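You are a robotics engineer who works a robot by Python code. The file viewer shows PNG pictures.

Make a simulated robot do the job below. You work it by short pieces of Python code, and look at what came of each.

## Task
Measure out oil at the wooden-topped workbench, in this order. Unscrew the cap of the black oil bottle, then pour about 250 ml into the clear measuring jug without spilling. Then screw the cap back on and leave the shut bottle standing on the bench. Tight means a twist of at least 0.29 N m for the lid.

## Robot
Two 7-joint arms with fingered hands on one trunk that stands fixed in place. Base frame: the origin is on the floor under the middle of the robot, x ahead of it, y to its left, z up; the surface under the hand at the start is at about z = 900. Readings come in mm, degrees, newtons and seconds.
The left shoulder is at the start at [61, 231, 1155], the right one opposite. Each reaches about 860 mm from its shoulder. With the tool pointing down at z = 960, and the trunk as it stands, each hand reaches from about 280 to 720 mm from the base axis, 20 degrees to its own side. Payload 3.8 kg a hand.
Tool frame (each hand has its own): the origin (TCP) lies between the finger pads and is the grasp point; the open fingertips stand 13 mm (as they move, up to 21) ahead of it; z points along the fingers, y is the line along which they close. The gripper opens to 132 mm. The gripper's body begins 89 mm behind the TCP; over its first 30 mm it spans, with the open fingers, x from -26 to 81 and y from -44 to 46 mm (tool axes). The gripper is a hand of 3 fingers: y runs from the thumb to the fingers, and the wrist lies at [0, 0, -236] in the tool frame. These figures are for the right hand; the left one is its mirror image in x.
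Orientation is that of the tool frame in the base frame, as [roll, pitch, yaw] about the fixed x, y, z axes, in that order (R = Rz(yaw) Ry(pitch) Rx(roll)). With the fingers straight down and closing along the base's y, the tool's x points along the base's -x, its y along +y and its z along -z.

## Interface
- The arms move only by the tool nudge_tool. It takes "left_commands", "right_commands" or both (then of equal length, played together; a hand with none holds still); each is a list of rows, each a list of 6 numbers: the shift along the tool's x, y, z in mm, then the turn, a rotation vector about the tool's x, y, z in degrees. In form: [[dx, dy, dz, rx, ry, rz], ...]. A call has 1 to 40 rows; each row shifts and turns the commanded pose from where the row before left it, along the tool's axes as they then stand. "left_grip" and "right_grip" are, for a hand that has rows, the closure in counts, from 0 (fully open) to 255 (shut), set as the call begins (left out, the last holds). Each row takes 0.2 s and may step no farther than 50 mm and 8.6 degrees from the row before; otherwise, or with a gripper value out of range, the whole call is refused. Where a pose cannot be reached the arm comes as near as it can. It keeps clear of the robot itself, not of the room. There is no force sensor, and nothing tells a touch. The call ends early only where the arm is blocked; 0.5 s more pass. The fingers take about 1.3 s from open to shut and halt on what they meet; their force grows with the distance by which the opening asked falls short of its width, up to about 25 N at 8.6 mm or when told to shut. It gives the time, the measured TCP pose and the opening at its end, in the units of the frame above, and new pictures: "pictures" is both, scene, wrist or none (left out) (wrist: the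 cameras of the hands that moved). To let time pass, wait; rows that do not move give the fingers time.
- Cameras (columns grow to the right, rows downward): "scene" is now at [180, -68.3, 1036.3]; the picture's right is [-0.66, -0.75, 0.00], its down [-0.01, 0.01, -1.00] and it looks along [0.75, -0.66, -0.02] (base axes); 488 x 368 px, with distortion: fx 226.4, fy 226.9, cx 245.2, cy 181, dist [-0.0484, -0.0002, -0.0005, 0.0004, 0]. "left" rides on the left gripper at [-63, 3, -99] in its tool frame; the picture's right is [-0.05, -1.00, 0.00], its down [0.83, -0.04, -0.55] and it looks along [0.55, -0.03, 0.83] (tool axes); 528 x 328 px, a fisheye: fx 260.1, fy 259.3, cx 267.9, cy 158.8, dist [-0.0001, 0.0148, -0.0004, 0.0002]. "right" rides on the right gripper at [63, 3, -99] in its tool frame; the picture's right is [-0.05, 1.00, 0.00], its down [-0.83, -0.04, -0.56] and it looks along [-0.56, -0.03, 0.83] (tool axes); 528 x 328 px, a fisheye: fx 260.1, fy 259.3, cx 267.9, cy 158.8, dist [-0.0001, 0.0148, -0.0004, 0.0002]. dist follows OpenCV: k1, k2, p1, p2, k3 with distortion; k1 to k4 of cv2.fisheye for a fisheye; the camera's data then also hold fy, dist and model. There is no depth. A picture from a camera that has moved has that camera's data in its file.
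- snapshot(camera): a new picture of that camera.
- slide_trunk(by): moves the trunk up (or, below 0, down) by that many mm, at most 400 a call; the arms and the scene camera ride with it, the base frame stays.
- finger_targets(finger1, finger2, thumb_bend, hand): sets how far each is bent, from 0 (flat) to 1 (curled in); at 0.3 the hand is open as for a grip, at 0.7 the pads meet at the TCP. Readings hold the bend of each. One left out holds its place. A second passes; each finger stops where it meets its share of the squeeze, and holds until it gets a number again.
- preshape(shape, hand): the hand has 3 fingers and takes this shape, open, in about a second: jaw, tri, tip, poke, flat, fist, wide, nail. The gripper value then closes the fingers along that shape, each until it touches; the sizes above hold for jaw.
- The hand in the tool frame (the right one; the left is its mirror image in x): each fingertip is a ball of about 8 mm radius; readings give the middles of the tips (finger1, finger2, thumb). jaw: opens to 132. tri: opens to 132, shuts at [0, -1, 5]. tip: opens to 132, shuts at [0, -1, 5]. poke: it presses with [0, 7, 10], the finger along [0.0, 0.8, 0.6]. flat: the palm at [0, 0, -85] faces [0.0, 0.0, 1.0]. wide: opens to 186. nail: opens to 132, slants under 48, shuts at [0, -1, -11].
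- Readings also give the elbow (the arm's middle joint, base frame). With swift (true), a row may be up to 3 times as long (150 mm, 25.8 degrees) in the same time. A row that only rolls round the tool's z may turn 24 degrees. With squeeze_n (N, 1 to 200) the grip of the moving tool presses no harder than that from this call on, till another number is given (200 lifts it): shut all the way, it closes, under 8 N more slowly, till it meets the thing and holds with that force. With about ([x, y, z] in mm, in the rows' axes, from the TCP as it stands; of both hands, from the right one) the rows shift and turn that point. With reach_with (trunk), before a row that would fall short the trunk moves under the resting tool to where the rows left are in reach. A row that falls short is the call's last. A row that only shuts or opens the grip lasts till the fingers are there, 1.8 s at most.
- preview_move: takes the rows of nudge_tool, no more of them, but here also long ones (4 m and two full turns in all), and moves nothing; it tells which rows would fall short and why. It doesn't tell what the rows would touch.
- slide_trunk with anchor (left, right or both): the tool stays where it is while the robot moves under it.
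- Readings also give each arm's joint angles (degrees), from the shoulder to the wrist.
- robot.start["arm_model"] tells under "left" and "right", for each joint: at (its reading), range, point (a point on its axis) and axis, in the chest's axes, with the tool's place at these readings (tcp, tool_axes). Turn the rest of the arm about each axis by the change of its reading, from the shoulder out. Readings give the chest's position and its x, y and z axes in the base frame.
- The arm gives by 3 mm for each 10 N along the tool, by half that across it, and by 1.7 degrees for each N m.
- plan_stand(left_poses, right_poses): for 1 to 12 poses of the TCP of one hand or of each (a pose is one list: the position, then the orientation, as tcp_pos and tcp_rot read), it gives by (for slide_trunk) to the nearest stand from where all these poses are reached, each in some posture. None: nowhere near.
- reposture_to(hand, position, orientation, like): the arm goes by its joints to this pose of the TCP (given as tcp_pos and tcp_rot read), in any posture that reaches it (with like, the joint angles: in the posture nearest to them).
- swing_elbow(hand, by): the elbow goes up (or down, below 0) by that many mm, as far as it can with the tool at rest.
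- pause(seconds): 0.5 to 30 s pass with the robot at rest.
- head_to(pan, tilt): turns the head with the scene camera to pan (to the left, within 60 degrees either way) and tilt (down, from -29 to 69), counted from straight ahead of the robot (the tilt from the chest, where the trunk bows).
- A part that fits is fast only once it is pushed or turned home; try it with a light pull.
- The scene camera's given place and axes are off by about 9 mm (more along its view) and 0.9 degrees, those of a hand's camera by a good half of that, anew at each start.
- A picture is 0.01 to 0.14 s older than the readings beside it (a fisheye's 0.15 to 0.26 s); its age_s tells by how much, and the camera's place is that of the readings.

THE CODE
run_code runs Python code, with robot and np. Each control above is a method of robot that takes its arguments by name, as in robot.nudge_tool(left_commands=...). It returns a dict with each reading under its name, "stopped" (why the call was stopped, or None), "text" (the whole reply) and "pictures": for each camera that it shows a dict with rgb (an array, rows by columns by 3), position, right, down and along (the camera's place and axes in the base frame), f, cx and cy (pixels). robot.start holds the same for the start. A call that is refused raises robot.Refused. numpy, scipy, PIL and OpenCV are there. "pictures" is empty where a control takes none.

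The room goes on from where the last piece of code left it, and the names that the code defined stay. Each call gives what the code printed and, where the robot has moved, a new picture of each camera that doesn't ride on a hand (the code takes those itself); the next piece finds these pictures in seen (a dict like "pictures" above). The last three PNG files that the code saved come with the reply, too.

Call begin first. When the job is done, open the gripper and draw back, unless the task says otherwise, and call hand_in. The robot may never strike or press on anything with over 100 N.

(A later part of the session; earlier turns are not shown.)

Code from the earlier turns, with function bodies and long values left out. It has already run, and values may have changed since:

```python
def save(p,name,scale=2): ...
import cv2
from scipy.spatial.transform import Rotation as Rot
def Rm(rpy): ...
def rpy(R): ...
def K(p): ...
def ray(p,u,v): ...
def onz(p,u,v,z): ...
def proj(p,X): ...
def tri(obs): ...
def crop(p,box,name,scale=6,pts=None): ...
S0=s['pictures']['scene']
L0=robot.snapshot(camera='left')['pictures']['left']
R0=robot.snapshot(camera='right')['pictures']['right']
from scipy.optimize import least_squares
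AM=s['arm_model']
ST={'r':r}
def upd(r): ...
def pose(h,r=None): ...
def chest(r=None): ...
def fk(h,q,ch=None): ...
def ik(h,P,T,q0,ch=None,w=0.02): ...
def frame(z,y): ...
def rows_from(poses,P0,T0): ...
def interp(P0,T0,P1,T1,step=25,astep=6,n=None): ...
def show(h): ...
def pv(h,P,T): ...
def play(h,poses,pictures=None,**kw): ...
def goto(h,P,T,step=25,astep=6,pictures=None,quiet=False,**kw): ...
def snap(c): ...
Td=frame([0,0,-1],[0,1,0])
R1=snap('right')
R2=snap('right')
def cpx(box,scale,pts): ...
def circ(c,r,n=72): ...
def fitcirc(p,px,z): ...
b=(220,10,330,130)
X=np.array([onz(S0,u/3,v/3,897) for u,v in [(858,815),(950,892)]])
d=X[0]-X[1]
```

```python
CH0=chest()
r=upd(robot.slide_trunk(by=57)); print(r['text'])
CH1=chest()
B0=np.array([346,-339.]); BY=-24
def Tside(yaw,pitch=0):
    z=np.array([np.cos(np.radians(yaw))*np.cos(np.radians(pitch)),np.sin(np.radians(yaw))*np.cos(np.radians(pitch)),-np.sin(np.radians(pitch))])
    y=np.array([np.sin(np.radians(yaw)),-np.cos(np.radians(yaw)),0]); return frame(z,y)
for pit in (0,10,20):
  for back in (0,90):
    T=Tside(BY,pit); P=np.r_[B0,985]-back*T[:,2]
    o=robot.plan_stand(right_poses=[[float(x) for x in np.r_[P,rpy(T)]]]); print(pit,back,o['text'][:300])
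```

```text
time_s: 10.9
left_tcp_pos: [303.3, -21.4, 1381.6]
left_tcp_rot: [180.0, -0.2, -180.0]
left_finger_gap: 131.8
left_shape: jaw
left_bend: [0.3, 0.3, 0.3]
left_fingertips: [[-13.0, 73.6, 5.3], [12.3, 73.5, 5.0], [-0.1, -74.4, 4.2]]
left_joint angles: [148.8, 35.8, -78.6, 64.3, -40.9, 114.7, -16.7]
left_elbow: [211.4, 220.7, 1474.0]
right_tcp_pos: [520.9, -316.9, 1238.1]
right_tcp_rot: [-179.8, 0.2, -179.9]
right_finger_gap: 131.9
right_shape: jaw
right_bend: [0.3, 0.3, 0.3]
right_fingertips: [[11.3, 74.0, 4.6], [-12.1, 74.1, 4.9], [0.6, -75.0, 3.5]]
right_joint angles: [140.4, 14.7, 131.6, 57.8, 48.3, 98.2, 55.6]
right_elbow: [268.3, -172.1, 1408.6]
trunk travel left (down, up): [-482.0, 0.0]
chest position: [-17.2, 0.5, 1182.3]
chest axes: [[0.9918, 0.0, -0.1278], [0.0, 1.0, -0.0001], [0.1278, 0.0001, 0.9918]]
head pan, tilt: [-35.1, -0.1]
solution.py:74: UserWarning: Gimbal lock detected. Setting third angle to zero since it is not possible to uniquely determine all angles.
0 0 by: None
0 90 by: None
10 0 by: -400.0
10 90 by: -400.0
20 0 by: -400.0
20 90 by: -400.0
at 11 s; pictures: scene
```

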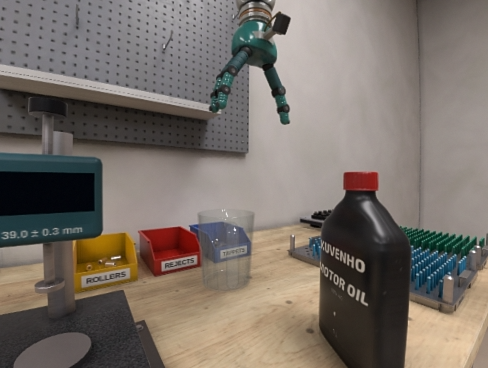

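```python
import warnings; warnings.filterwarnings('ignore')
rng=np.random.default_rng(0)
def iks(h,P,T,ch,n=10):
    m=AM[h]; lo=np.array(m['range'])[:,0]; hi=np.array(m['range'])[:,1]; out=[]
    for i in range(n):
        q0=(lo+hi)/2+(hi-lo)*rng.uniform(-.35,.35,7)
        q,e,a=ik(h,np.array(P,float),T,q0,ch,w=0.002)
        if e<1 and a<.5:
            el=fk(h,q,ch)[2][3]; mar=np.minimum(q-lo,hi-q).min(); out.append((mar,q,el))
    out.sort(key=lambda x:-x[0]); return out
for nm,ch in (('start',CH0),('top',CH1)):
  for yaw in (30,45,60):
    for lab,xy,back in (('pre',B0,85),('grasp',B0,0),('cap',np.array([350,-250]),0)):
        T=Tside(yaw,0); P=np.r_[xy,985]-back*T[:,2]
        o=iks('right',P,T,ch,6)
        print(nm,yaw,lab,[ (round(m),q.round(),el.round()) for m,q,el in o[:1]])
```

```text
start 30 pre [(10, array([-56.,  48.,  37., 133.,   4.,  38., 144.]), array([-204., -463., 1104.]))]
start 30 grasp [(6, array([ -26.,   34.,   36.,  138.,  -56.,   33., -158.]), array([-153., -431.,  942.]))]
start 30 cap []
start 45 pre [(23, array([-24.,  34.,  50., 120., 141., -67.,  13.]), array([-145., -434.,  938.]))]
start 45 grasp [(16, array([  -1.,   20.,   51.,  128.,  -65.,   75., -145.]), array([ -47., -375.,  840.]))]
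start 45 cap [(5, array([ -45.,   86.,   21.,  139., -126.,  -31.,  -83.]), array([ -21., -561., 1150.]))]
start 60 pre [(25, array([ -8.,  39.,  50., 105., 139., -88.,  18.]), array([ -60., -465.,  909.]))]
start 60 grasp [(28, array([ -0.,  33.,  44., 116., 128., -80.,  27.]), array([ -28., -437.,  872.]))]
start 60 cap [(14, array([ -4.,  33.,  32., 130., 122., -63.,  29.]), array([ -45., -433.,  875.]))]
top 30 pre [(18, array([-35.,  23.,  37., 126., 126., -52.,  12.]), array([-201., -370.,  958.]))]
top 30 grasp [(17, array([-40.,  85.,  -1., 127.,  63.,  36.,  87.]), array([ -69., -559., 1172.]))]
top 30 cap [(6, array([ -28.,   54.,   -1.,  138., -139.,   -3.,  -87.]), array([-122., -498., 1022.]))]
top 45 pre [(33, array([-23.,  30.,  41., 111., 130., -72.,  13.]), array([-137., -417.,  944.]))]
top 45 grasp [(28, array([-32.,  73.,   7., 116.,   9.,  38., 140.]), array([ -88., -547., 1113.]))]
top 45 cap [(15, array([-19.,  31.,  17., 129., 112., -44.,  22.]), array([-111., -414.,  929.]))]
top 60 pre [(34, array([ 17., 105., -70.,  96.,  36.,  81., 119.]), array([  37., -559., 1238.]))]
top 60 grasp [(24, array([  56.,  102., -104.,  106., -140.,  -68.,  -66.]), array([  70., -555., 1238.]))]
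top 60 cap [(26, array([-13.,  78., -11., 118.,   5.,  38., 143.]), array([ -21., -557., 1108.]))]
at 11 s; pictures: none, as the robot has not moved
```

```python
def grip(h,g,n=1,**kw):
    a={h+'_commands':[[0,0,0,0,0,0]]*n,h+'_grip':int(g)}; a.update(kw)
    r=upd(robot.nudge_tool(**a)); print(h,'grip',g,'gap',r[h+'_finger_gap'],'bend',r[h+'_bend'],'tips',r[h+'_fingertips'],r[h+'_tcp_pos'],r[h+'_tcp_rot']); return r
goto('right',[400,-345,1200],Td)
for g in (100,140,160,180,200,120):
    grip('right',g)
r=upd(robot.head_to(pan=-42,tilt=0)); S3=r['pictures']['scene']; save(S3,'s.png',2); print(r['head pan, tilt'],S3['position'],S3['along'])
R3=snap('right'); save(R3,'r.png',2)
```

```text
NOTE ["right joints allow a turn about the tool's z of: [0.0, -220.0]"]
right t 12.8 [399.3, -344.6, 1202.2] [179.7, 0.2, 179.9] gap 131.9 q [149.2, 3.9, 125.2, 96.8, 48.7, 87.6, 31.8] el [222.9, -104.5, 1430.8] chest [-16.7, -0.7, 1183.3]
   err [-0.7  0.4  2.2] 0.37
right grip 100 gap 78.5 bend [0.46, 0.46, 0.47] tips [[11.9, 46.3, 4.8], [-13.0, 46.6, 4.8], [-0.5, -48.9, 4.2]] [399.8, -344.4, 1202.3] [179.7, 0.1, 179.9]
right grip 140 gap 57.6 bend [0.53, 0.53, 0.52] tips [[11.7, 36.5, 4.9], [-12.5, 37.4, 5.0], [0.7, -37.7, 4.1]] [399.8, -344.4, 1202.3] [179.7, 0.1, 179.9]
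right grip 160 gap 48.7 bend [0.56, 0.56, 0.55] tips [[11.7, 32.0, 5.0], [-12.1, 31.5, 5.5], [-0.2, -32.1, 4.0]] [399.8, -344.4, 1202.3] [179.7, 0.1, 179.9]
right grip 180 gap 38.3 bend [0.59, 0.59, 0.58] tips [[11.7, 26.3, 4.7], [-12.4, 27.4, 4.9], [0.0, -28.0, 4.3]] [399.8, -344.4, 1202.3] [179.7, 0.1, 179.9]
right grip 200 gap 28.1 bend [0.62, 0.62, 0.62] tips [[11.9, 21.5, 4.7], [-12.5, 21.2, 5.5], [-0.1, -22.6, 4.0]] [399.8, -344.4, 1202.3] [179.7, 0.1, 179.9]
right grip 120 gap 69.6 bend [0.49, 0.49, 0.49] tips [[11.6, 42.6, 6.5], [-12.3, 42.7, 5.0], [0.5, -43.8, 4.0]] [399.8, -344.4, 1202.3] [179.7, 0.1, 179.9]
[-42.0, -0.1] [ 184.6  -68.7 1116.5] [ 0.7 -0.7  0. ]
at 21 s; pictures: scene, s.png, r.png
```

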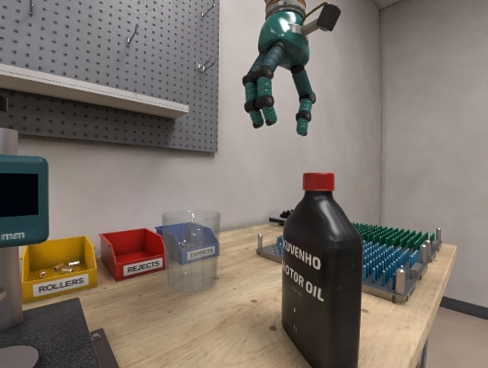

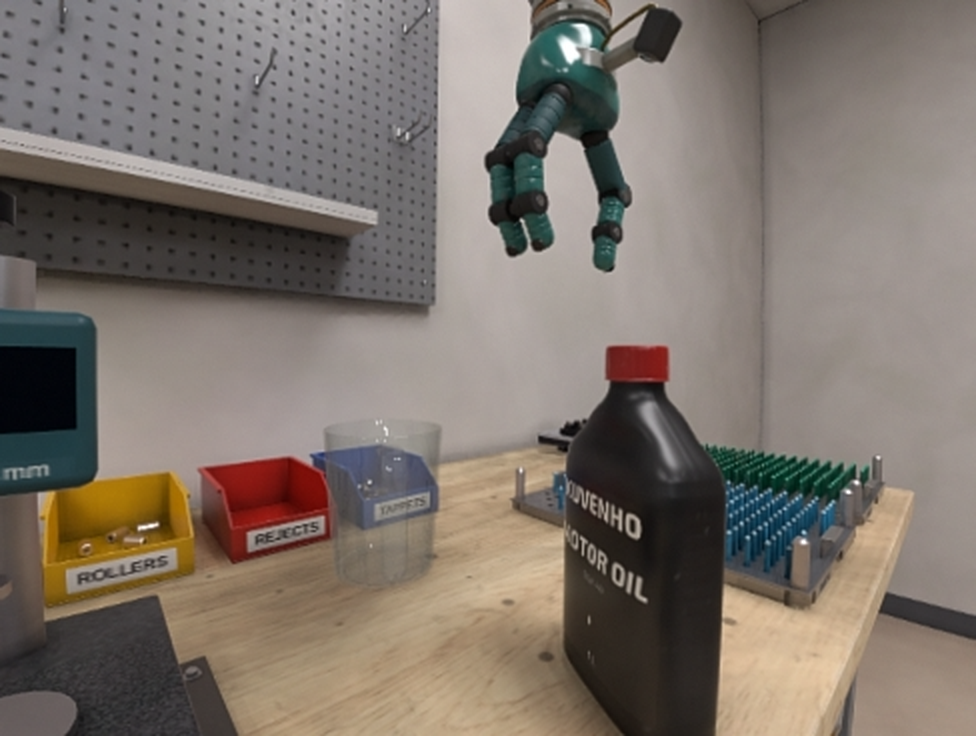

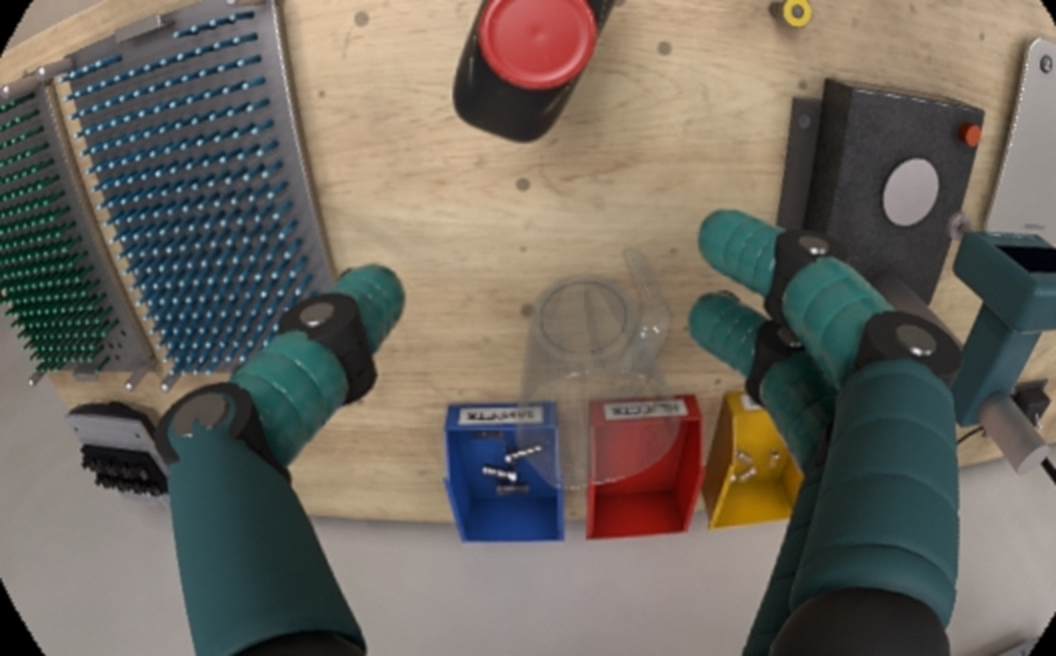

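```python
def tips(h,r=None):
    r=r or ST['r']; P,T=pose(h,r); return np.array(r[h+'_fingertips'])@T.T+P
tp=tips('right'); print(tp)
crop(S3,(235,90,345,210),'c1.png',8,pts=np.vstack([tp,circ([346,-339,1121],18.8,24),circ([346,-339,1099],18.8,24)]))
crop(R3,(160,0,400,200),'c2.png',5,pts=np.vstack([tp,circ([346,-339,1121],18.8,24)]))
```

```text
[[ 388.3 -301.7 1196. ]
 [ 412.2 -301.7 1197.5]
 [ 399.2 -388.2 1198.1]]
at 21 s; pictures: c1.png, c2.png
```

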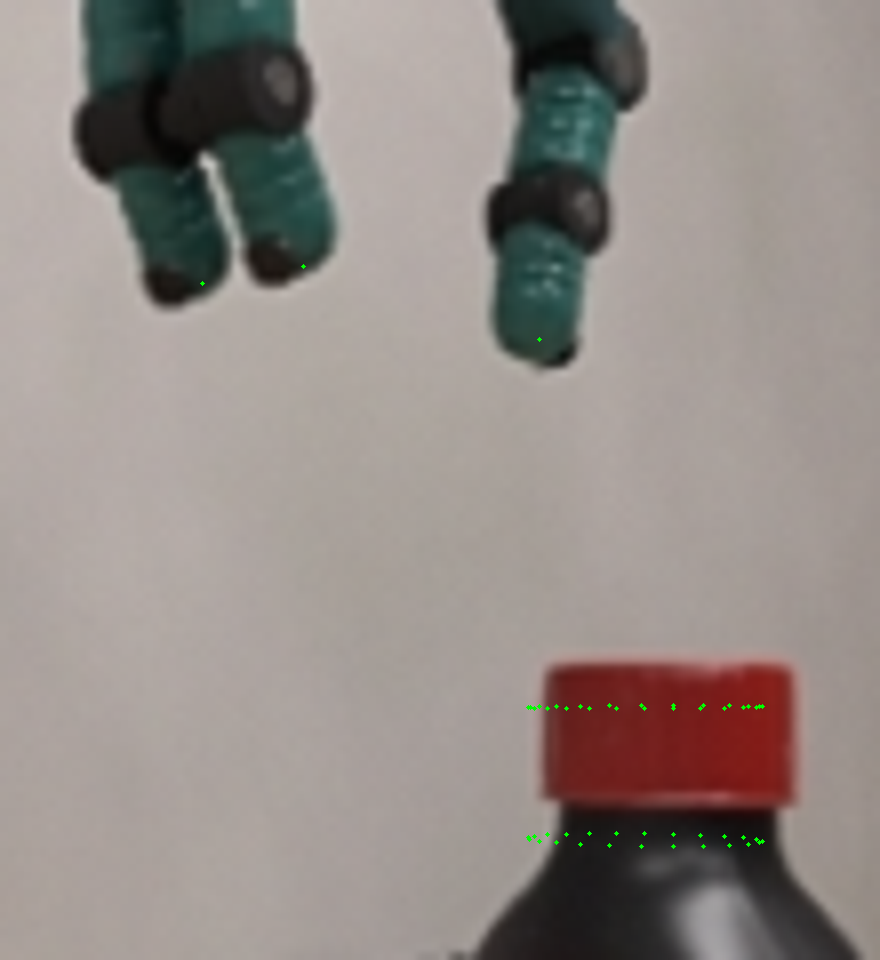

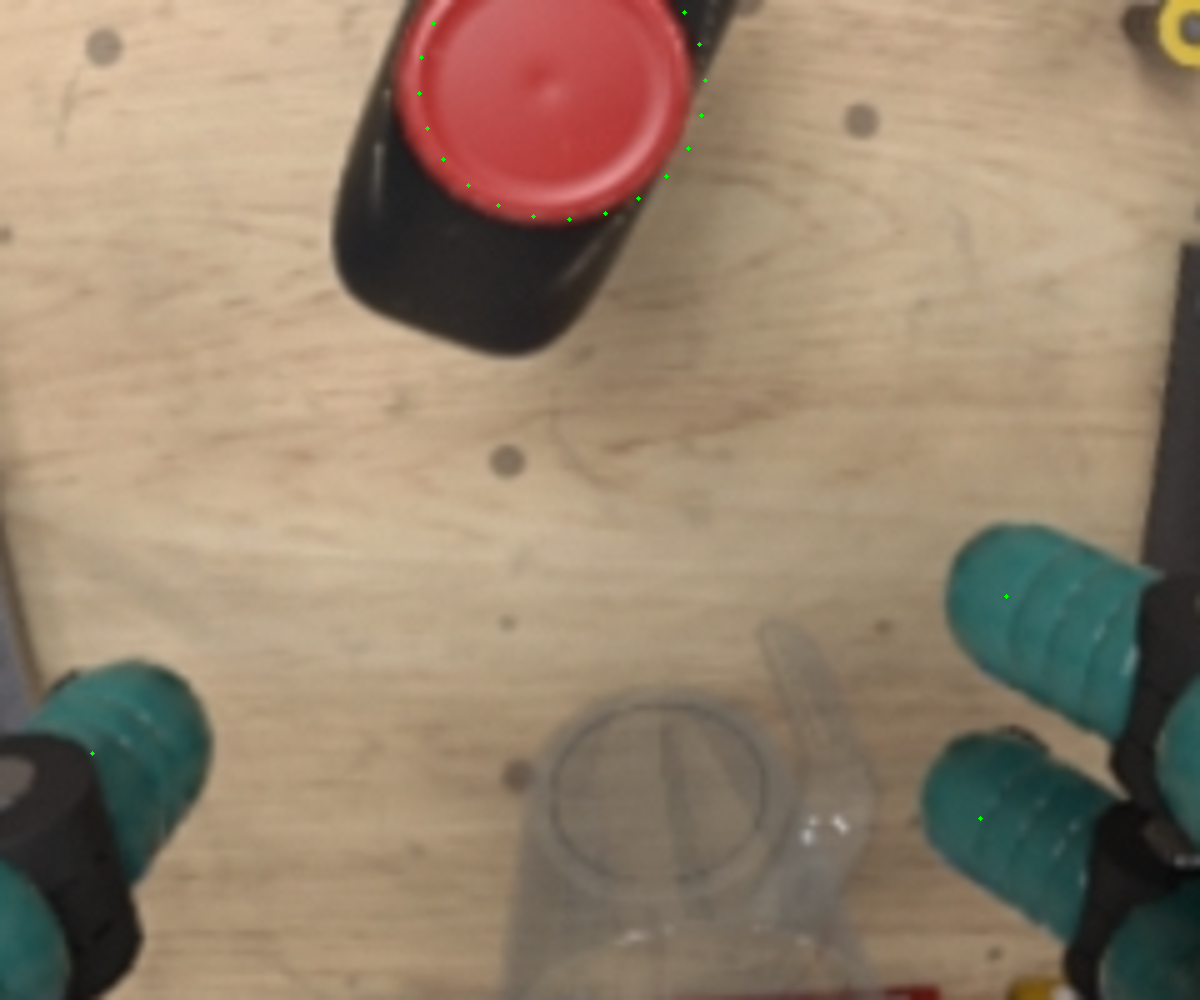

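```python
goto('right',[346,-342,1165],Td,step=15)
R4=snap('right')
goto('right',[346,-342,1116],Td,step=10)
R5=snap('right'); S5=snap('scene')
tp=tips('right'); print(tp)
crop(S5,(265,110,375,230),'c1.png',8,pts=tp)
save(R5,'r.png',2)
```

```text
NOTE ["right joints allow a turn about the tool's z of: [10.0, -210.0]"]
right t 22.5 [348.2, -343.4, 1162.1] [179.8, 0.1, -179.9] gap 70.0 q [150.4, -2.3, 122.1, 112.9, 51.7, 83.5, 21.1] el [215.0, -73.1, 1414.9] chest [-15.1, 0.2, 1180.5]
   err [ 2.2 -1.4 -2.9] 0.25
NOTE ["right joints allow a turn about the tool's z of: [0.0, -210.0]"]
right t 24.0 [346.9, -340.7, 1117.4] [-179.7, 0.0, 180.0] gap 70.0 q [146.5, -3.5, 126.9, 117.5, 56.7, 76.9, 19.1] el [227.6, -69.9, 1404.3] chest [-19.1, 0.0, 1184.9]
   err [0.9 1.3 1.4] 0.3
[[ 335.3 -298.1 1110.7]
 [ 359.2 -298.  1112.2]
 [ 346.4 -384.5 1113.6]]
at 24 s; pictures: scene, c1.png, r.png
```

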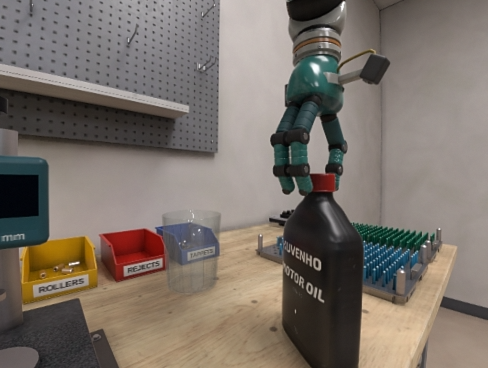

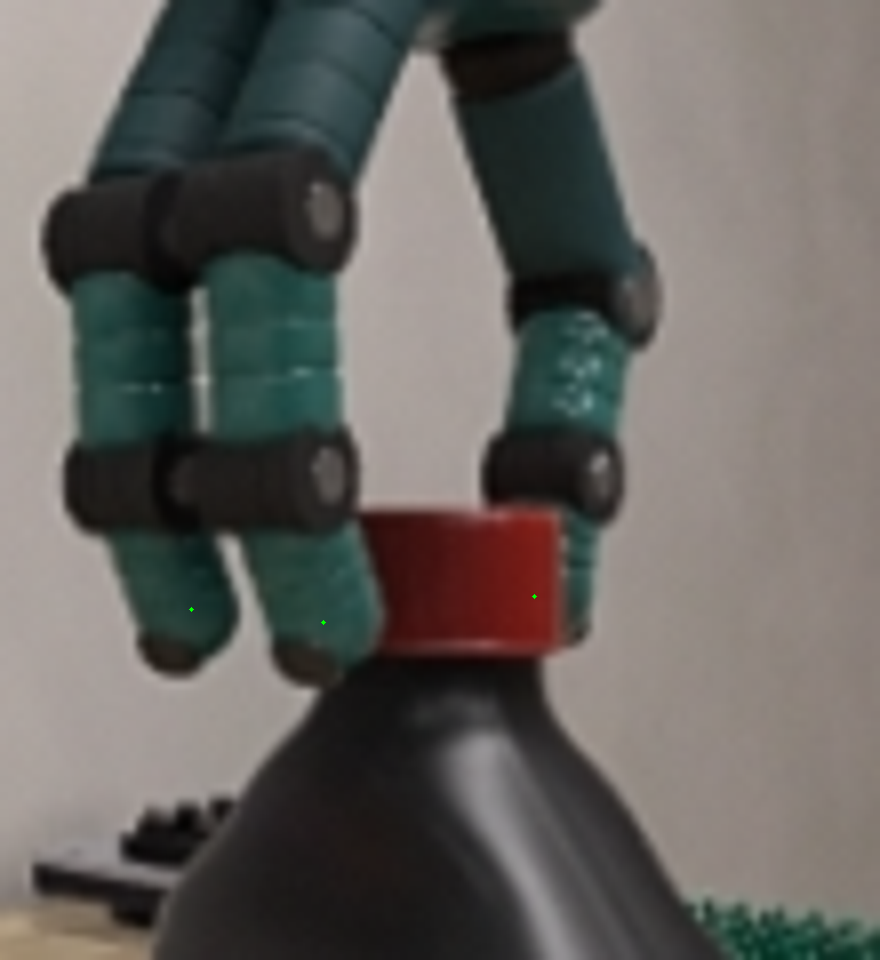

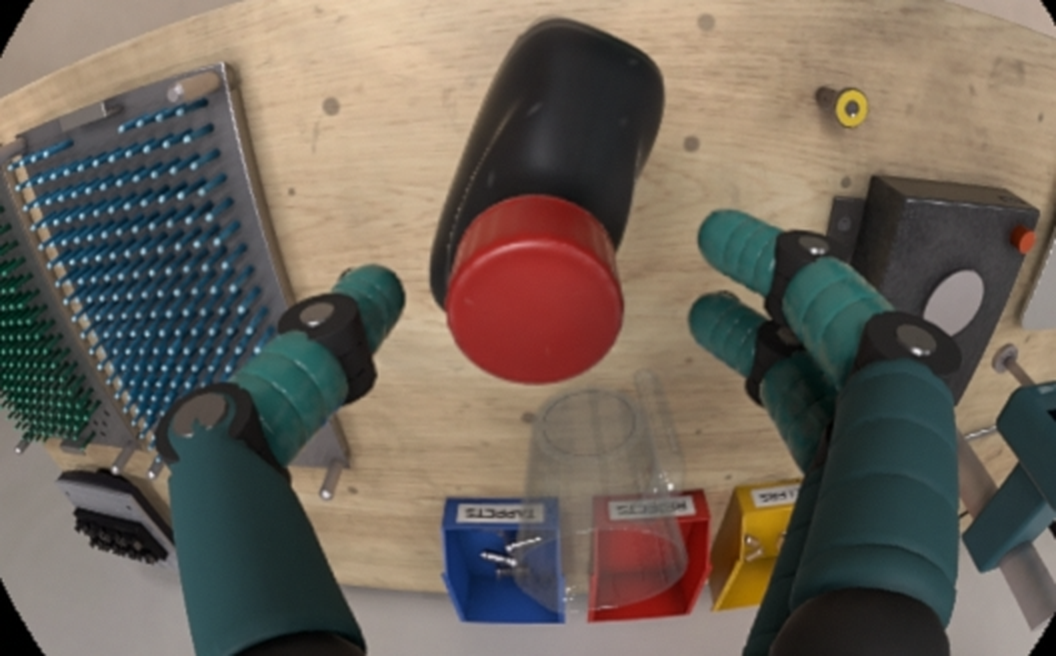

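```python
def redmask(p):
    a=p['rgb'].astype(float); return ((a[...,0]>1.9*a[...,1])&(a[...,0]>1.8*a[...,2])&(a[...,0]>50))
def capcontour(p,seed):
    m=redmask(p).astype(np.uint8); m=cv2.morphologyEx(m,cv2.MORPH_CLOSE,np.ones((3,3),np.uint8))
    cs,_=cv2.findContours(m,cv2.RETR_EXTERNAL,cv2.CHAIN_APPROX_NONE)
    c=max(cs,key=lambda c:cv2.pointPolygonTest(c,(float(seed[0]),float(seed[1])),True)); return c[:,0].astype(float)
def cylres(p,cont,c,r,h,ax=np.array([0,0,1.])):
    e1=np.cross(ax,[1,0.01,0]);e1/=np.linalg.norm(e1);e2=np.cross(ax,e1);t=np.linspace(0,2*np.pi,90,endpoint=False)
    ring=np.outer(np.cos(t),e1)+np.outer(np.sin(t),e2)
    pts=np.vstack([c+ring*(r-1),c+ring*r-1.2*ax,c+ring*r-h*ax]); q=proj(p,pts).astype(np.float32)
    hull=cv2.convexHull(q); return np.array([cv2.pointPolygonTest(hull,(float(u),float(v)),True)-0.5 for u,v in cont])
obs=[(R0,(380,94)),(R1,(271,94)),(R4,None),(R5,(267,150))]
obs=[(p,capcontour(p,sd if sd else proj(p,[346,-341,1120])[0])) for p,sd in obs]
o=least_squares(lambda a:np.concatenate([cylres(p,c,a[:3],a[3],a[4]) for p,c in obs]),[346,-341,1123,19,22],diff_step=None,x_scale=1,jac=lambda a:np.stack([(np.concatenate([cylres(p,c,(a+d)[:3],(a+d)[3],(a+d)[4]) for p,c in obs])-np.concatenate([cylres(p,c,(a-d)[:3],(a-d)[3],(a-d)[4]) for p,c in obs]))/.2 for d in np.eye(5)*.1],1),loss='soft_l1')
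print(o.x,np.std(o.fun))
def lsq(f,x0,eps=.1,**kw):
    n=len(x0); return least_squares(f,x0,jac=lambda a:np.stack([(f(a+d)-f(a-d))/(2*eps) for d in np.eye(n)*eps],1),**kw)
o5=lsq(lambda a:cylres(R5,obs[-1][1],a[:3],o.x[3],o.x[4]),o.x[:3].copy(),loss='soft_l1'); print(o5.x)
P,T=pose('right'); print('cap top in tool',T.T@(o5.x-P))
print('tips px',proj(R5,tips('right')))
crop(R5,(150,60,400,220),'c2.png',5,pts=np.vstack([tips('right'),circ(o5.x,o.x[3],24)]))
```

```text
[ 343.9 -341.7 1128.4   18.3   24.8] 1.2636037898962356
[ 344.6 -341.6 1127.7]
cap top in tool [  2.3  -0.9 -10.3]
tips px [[359.7 118.5]
 [354.7 162.7]
 [178.5 149.6]]
at 24 s; pictures: c2.png
```

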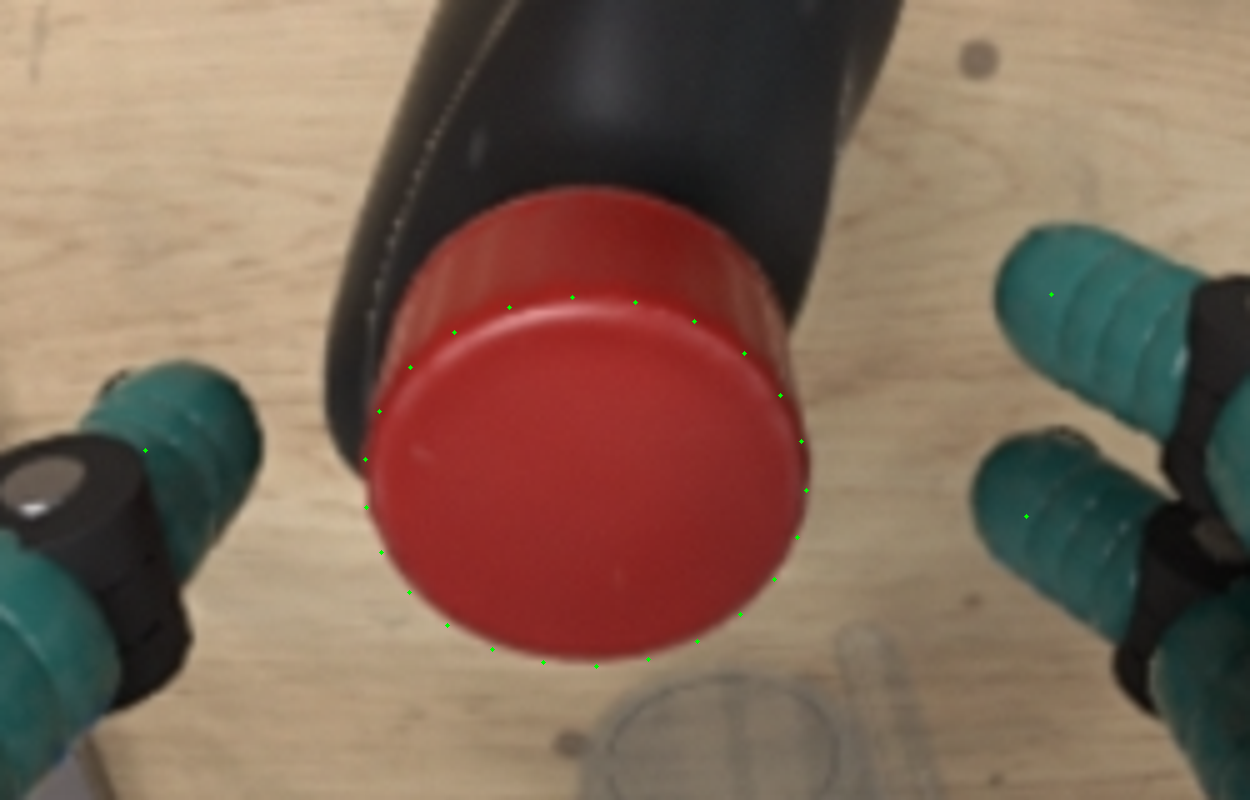

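```python
CMD={h:pose(h) for h in('left','right')}
LOG=[]
def play(h,poses,pictures=None,filt=0.0,**kw):
    P0,T0=CMD[h]; rows=rows_from(poses,P0,T0); r=None
    for i in range(0,len(rows),40):
        a={h+'_commands':rows[i:i+40]}; a.update(kw)
        if pictures and i+40>=len(rows): a['pictures']=pictures
        r=upd(robot.nudge_tool(**a))
        ex=[l for l in r['text'].split('\n') if not any(l.startswith(k) for k in('time_s','left_','right_','trunk travel','chest','head'))]
        if ex: print('NOTE',ex)
        bad=r.get('stopped') or any(('short' in l or 'block' in l) for l in ex)
        if bad:
            CMD[h]=pose(h); print('!! CMD reset'); ST['bad']=True; return r
        CMD[h]=poses[min(i+40,len(poses))-1]
    ST['bad']=False
    if filt:
        P,T=pose(h); Pc,Tc=CMD[h]
        CMD[h]=(Pc+filt*(P-Pc),Rot.from_rotvec(filt*Rot.from_matrix(T@Tc.T).as_rotvec()).as_matrix()@Tc)
    return r
def err(h):
    P,T=pose(h); Pc,Tc=CMD[h]
    return P-Pc,np.degrees(Rot.from_matrix(T@Tc.T).as_rotvec())
def rep(h):
    show(h); e,a=err(h); print('   meas-cmd',e,'rot',np.round(a,2).tolist(),'tips',ST['r'][h+'_fingertips'])
def goto(h,P,T=None,step=25,astep=6,pictures=None,quiet=False,n=None,**kw):
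    P0,T0=CMD[h]; P=np.array(P,float); T=T0 if T is None else T
    r=play(h,interp(P0,T0,P,T,step,astep,n),pictures,**kw)
    if not quiet: rep(h)
    return r
def rel(h,d,**kw): return goto(h,CMD[h][0]+np.array(d,float),None,**kw)
CMD['right']=(CMD['right'][0],Td)
rel('right',[-2,-4,1],n=1)
grip('right',165)
grip('right',255,squeeze_n=25)
R6=snap('right')
rel('right',[0,0,15],step=4)
R7=snap('right'); S7=snap('scene')
save(np.vstack([R6['rgb'],R7['rgb']]),'r.png',2)
crop(S7,(250,110,400,368),'c1.png',4)
```

```text
NOTE ["right joints allow a turn about the tool's z of: [0.0, -210.0]"]
right t 24.6 [344.2, -345.6, 1117.5] [-179.7, 0.1, 180.0] gap 70.0 q [146.4, -3.0, 126.5, 117.7, 56.5, 76.7, 18.5] el [227.7, -70.1, 1404.6] chest [-19.3, -0.4, 1183.6]
   meas-cmd [-0.7 -0.9 -0.9] rot [-0.3, -0.1, -0.0] tips [[11.6, 42.6, 6.5], [-12.3, 42.7, 5.0], [0.5, -43.8, 4.0]]
right grip 165 gap 46.3 bend [0.56, 0.56, 0.56] tips [[11.2, 30.7, 5.2], [-11.7, 30.3, 5.2], [-0.3, -32.1, 4.9]] [344.6, -345.5, 1117.4] [-179.7, 0.1, 180.0]
right grip 255 gap 31.9 bend [0.61, 0.6, 0.6] tips [[12.2, 23.0, 4.5], [-12.1, 23.9, 4.8], [0.2, -23.8, 3.9]] [344.7, -345.8, 1117.3] [-179.7, 0.1, 180.0]
NOTE ["right joints allow a turn about the tool's z of: [0.0, -210.0]"]
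right t 28.3 [342.4, -345.7, 1134.5] [-179.7, -0.1, 180.0] gap 31.4 q [147.9, -3.1, 124.0, 116.5, 54.6, 79.6, 18.9] el [226.1, -69.9, 1406.5] chest [-15.8, 0.5, 1182.6]
   meas-cmd [-2.5 -1.   1.1] rot [-0.3, 0.1, 0.0] tips [[12.2, 23.0, 4.5], [-12.1, 23.9, 4.8], [-0.9, -22.7, 4.5]]
at 28 s; pictures: scene, r.png, c1.png
```

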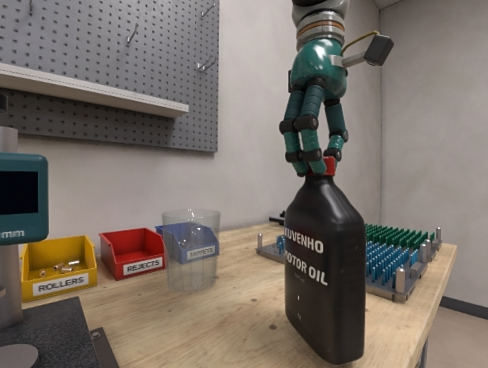

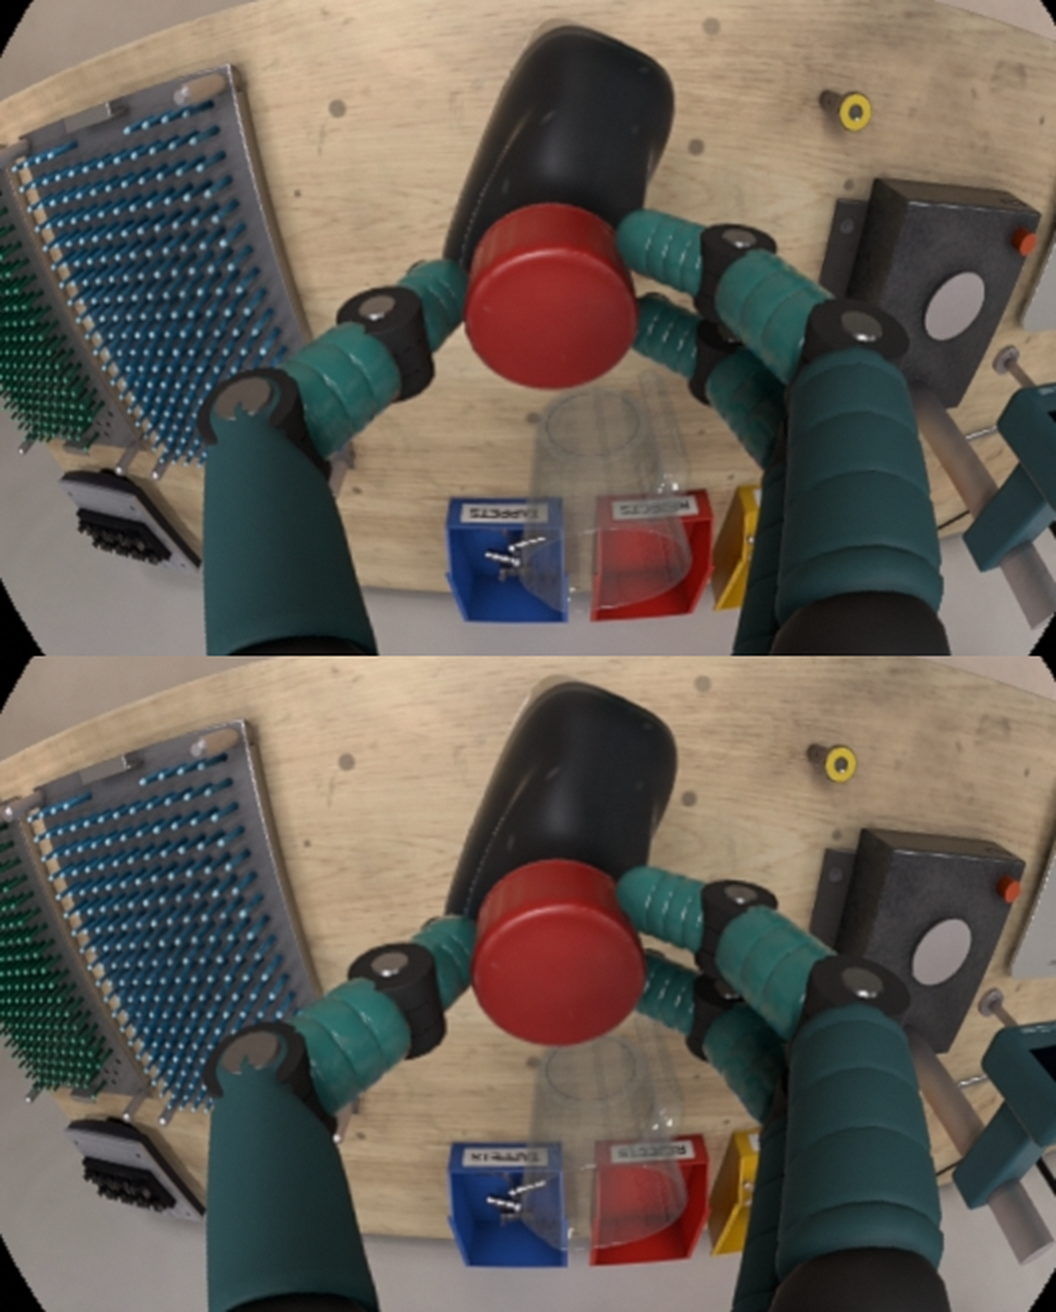

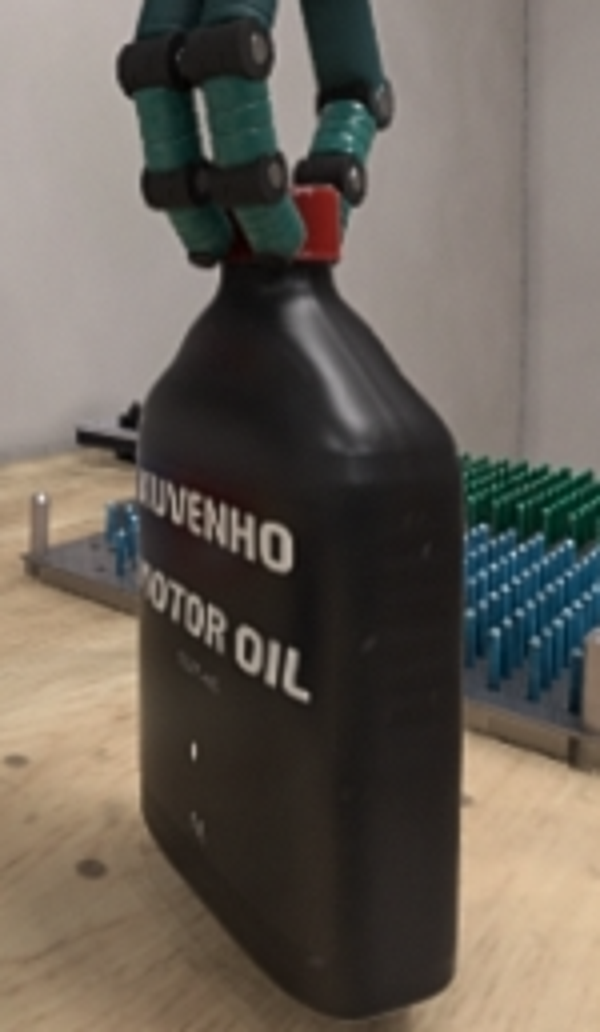

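```python
def Rz(a): return Rot.from_euler('z',a,degrees=True).as_matrix()
def PR(P,T): return [float(x) for x in np.r_[P,rpy(T)]]
def pv(h,P,T):
    P0,T0=CMD[h]; o=robot.preview_move(**{h+'_commands':rows_from(interp(P0,T0,np.array(P,float),T,45,8),P0,T0)}); print(o['text'])
for xy in ([340,-262],[345,-275],[335,-250]):
  for yaw in (50,60):
    T=Tside(yaw,0)
    rp=[PR(np.r_[xy,985]-b*T[:,2],T) for b in (0,45,90)]
    lp=[PR(np.r_[xy,z],Rz(a)@Td) for z in (1118,1165) for a in (0,120,240)]
    print(xy,yaw,robot.plan_stand(right_poses=rp)['text'],robot.plan_stand(left_poses=lp)['text'])
pv('right',[340,-262,1133],Rz(84)@Td)
for z in (1118,1170):
    o=iks('left',[340,-262,z],Td,chest(),5); print([(round(m),q.round(),el.round()) for m,q,el in o])
```

```text
[340, -262] 50 by: 0.0 by: None
[340, -262] 60 by: 0.0 by: None
[345, -275] 50 by: 0.0 by: None
[345, -275] 60 by: 0.0 by: None
[335, -250] 50 by: 0.0 by: None
[335, -250] 60 by: 0.0 by: None
every row is in reach
right fingertips at the last pose, as now bent (base frame): [[314.0, -272.0, 1128.0], [316.0, -248.0, 1128.0], [361.0, -265.0, 1129.0]]
[(13, array([129., -10., -70.,  38., -71.,  98., -13.]), array([ 245.,   17., 1304.])), (4, array([ 124.,  -12.,  -55.,   38.,   93., -104.,  168.]), array([ 250.,   14., 1281.])), (1, array([ 116.,  -19.,  -30.,   37.,   63., -114.,  165.]), array([ 245.,   -0., 1246.])), (1, array([ 116.,  -19.,  -30.,   37.,   63., -114.,  165.]), array([ 245.,   -0., 1246.]))]
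[(10, array([138., -13., -76.,  23., -60., 103., -22.]), array([ 208.,   -5., 1327.])), (9, array([ 135.,  -14.,  -60.,   22.,  103., -106.,  159.]), array([ 213.,   -6., 1317.])), (1, array([ 129.,  -20.,  -23.,   22.,   63., -114.,  158.]), array([ 212.,  -14., 1297.]))]
at 28 s; pictures: scene
```

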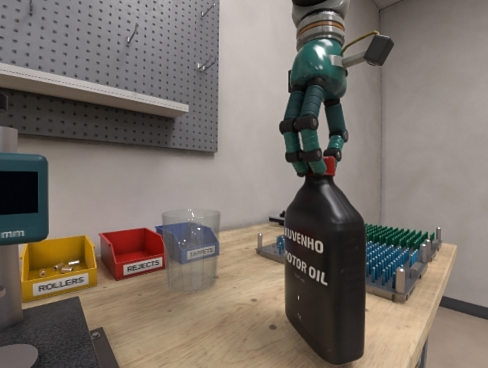

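```python
for xy in ([340,-262],[340,-230],[340,-150],[340,-50]):
    print(xy,[(z,a,robot.plan_stand(left_poses=[PR(np.r_[xy,z],Rz(a)@Td)])['text']) for z in (1118,1165) for a in (0,90,180,270)])
pv('left',[340,-262,1118],Td)
```

```text
[340, -262] [(1118, 0, 'by: None'), (1118, 90, 'by: None'), (1118, 180, 'by: None'), (1118, 270, 'by: None'), (1165, 0, 'by: None'), (1165, 90, 'by: None'), (1165, 180, 'by: None'), (1165, 270, 'by: None')]
[340, -230] [(1118, 0, 'by: None'), (1118, 90, 'by: None'), (1118, 180, 'by: -100.0'), (1118, 270, 'by: None'), (1165, 0, 'by: None'), (1165, 90, 'by: None'), (1165, 180, 'by: None'), (1165, 270, 'by: None')]
[340, -150] [(1118, 0, 'by: 0.0'), (1118, 90, 'by: 0.0'), (1118, 180, 'by: 0.0'), (1118, 270, 'by: 0.0'), (1165, 0, 'by: None'), (1165, 90, 'by: None'), (1165, 180, 'by: None'), (1165, 270, 'by: None')]
[340, -50] [(1118, 0, 'by: 0.0'), (1118, 90, 'by: 0.0'), (1118, 180, 'by: 0.0'), (1118, 270, 'by: 0.0'), (1165, 0, 'by: 0.0'), (1165, 90, 'by: 0.0'), (1165, 180, 'by: 0.0'), (1165, 270, 'by: 0.0')]
left hand would fall short: row 1, 2, 3, 4, 5, 6, 7, 8, 9 (row 1: the arm would meet the other arm; short by 21.0 mm and 0.0 degrees; the last pose is in reach with the trunk moved by -100.0 mm; with reach_with the robot looks for a place from which the rows are in reach)
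left fingertips at the last pose, as now bent (base frame): [[352.0, -188.0, 1113.0], [328.0, -188.0, 1113.0], [340.0, -337.0, 1114.0]]
at 28 s; pictures: scene
```

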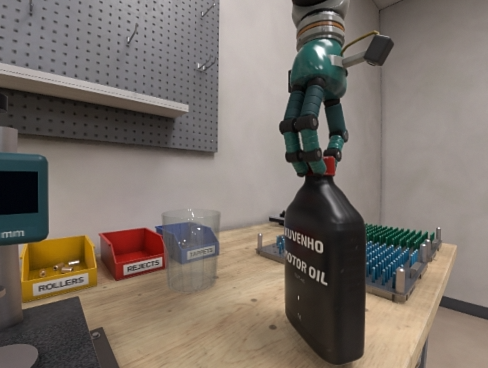

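```python
zc=CMD['right'][0][2]; print(zc)
goto('right',[340,-262,zc],Rz(84)@Td,step=6,astep=4)
R8=snap('right'); S8=snap('scene')
save(R8,'r.png',2); save(S8,'s.png',2)
```

```text
1133.4
NOTE ["right joints allow a turn about the tool's z of: [0.0, -120.0]"]
right t 33.0 [337.6, -264.2, 1133.9] [180.0, -0.4, -95.8] gap 31.1 q [158.0, -13.4, 133.5, 121.0, 55.3, 80.7, -54.9] el [171.6, -14.4, 1399.7] chest [-13.7, -0.5, 1180.3]
   meas-cmd [-2.4 -2.2  0.5] rot [-0.4, 0.04, 0.2] tips [[13.2, 21.6, 5.8], [-12.6, 22.5, 5.4], [0.0, -24.5, 4.3]]
at 33 s; pictures: scene, r.png, s.png
```

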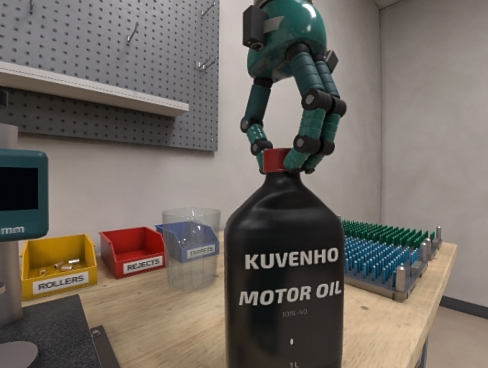

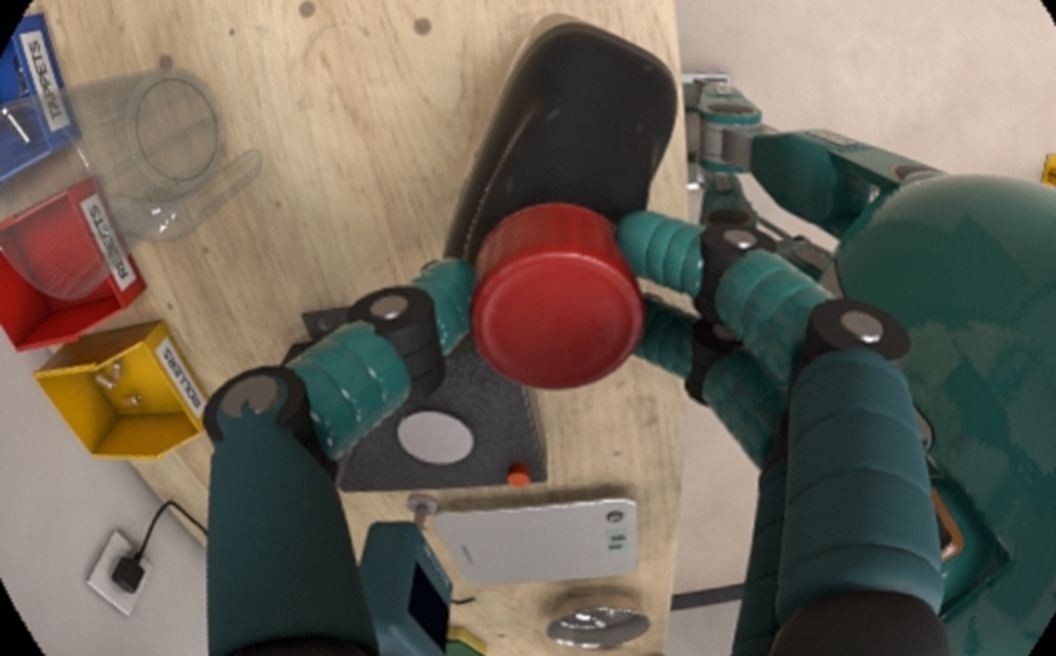

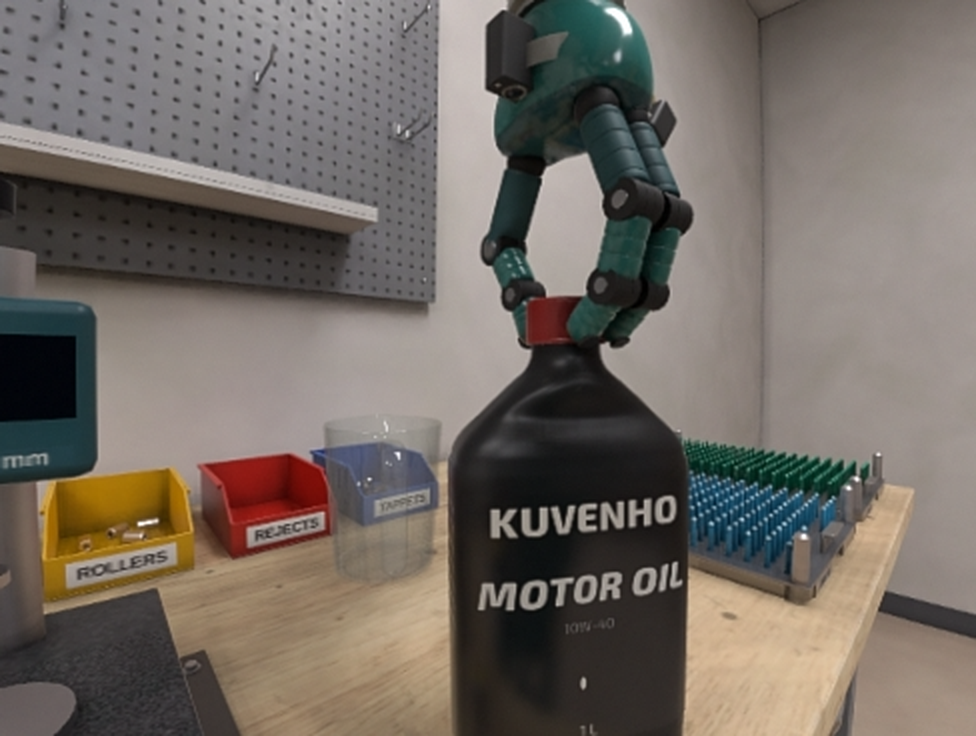

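```python
rel('right',[0,0,-10],step=4)
rel('right',[0,0,-6.5],step=2)
Pcap_r=pose('right')
R9=snap('right')
grip('right',120)
R10=snap('right')
rel('right',[0,0,70],step=15)
R11=snap('right')
r=upd(robot.head_to(pan=-42,tilt=15)); S11=r['pictures']['scene']
save(np.vstack([R10['rgb'],R11['rgb']]),'r.png',2); save(S11,'s.png',2)
```

```text
NOTE ["right joints allow a turn about the tool's z of: [0.0, -120.0]"]
right t 34.1 [339.1, -262.9, 1122.6] [180.0, -0.2, -95.9] gap 31.1 q [157.7, -13.1, 135.2, 121.8, 56.1, 78.9, -54.9] el [174.9, -15.3, 1398.2] chest [-14.2, -0.5, 1180.7]
   meas-cmd [-0.9 -0.9 -0.8] rot [-0.2, 0.02, 0.1] tips [[13.2, 21.6, 5.8], [-12.6, 22.5, 5.4], [0.0, -24.5, 4.3]]
NOTE ["right joints allow a turn about the tool's z of: [0.0, -120.0]"]
right t 35.1 [338.0, -263.4, 1117.1] [180.0, -0.2, -95.9] gap 31.1 q [157.3, -13.4, 135.6, 122.4, 57.0, 78.3, -55.3] el [175.0, -15.3, 1398.5] chest [-14.0, -0.4, 1180.7]
   meas-cmd [-2.  -1.4  0.2] rot [-0.2, 0.02, 0.1] tips [[13.2, 21.6, 5.8], [-12.6, 22.5, 5.4], [0.0, -24.5, 4.3]]
right grip 120 gap 69.8 bend [0.48, 0.49, 0.49] tips [[12.4, 43.0, 5.3], [-12.1, 43.5, 4.7], [-0.3, -43.5, 3.9]] [339.3, -262.3, 1116.1] [180.0, -0.2, -95.9]
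NOTE ["right joints allow a turn about the tool's z of: [10.0, -130.0]"]
right t 38.0 [339.5, -263.3, 1185.9] [180.0, -0.2, -95.9] gap 70.0 q [157.2, -14.1, 124.6, 114.8, 52.1, 90.9, -54.5] el [173.8, -13.8, 1398.9] chest [-13.7, -0.3, 1180.5]
   meas-cmd [-0.5 -1.3 -1. ] rot [-0.2, 0.02, 0.1] tips [[12.4, 43.0, 5.3], [-12.1, 43.5, 4.7], [-0.3, -43.5, 3.9]]
at 39 s; pictures: scene, r.png, s.png
```

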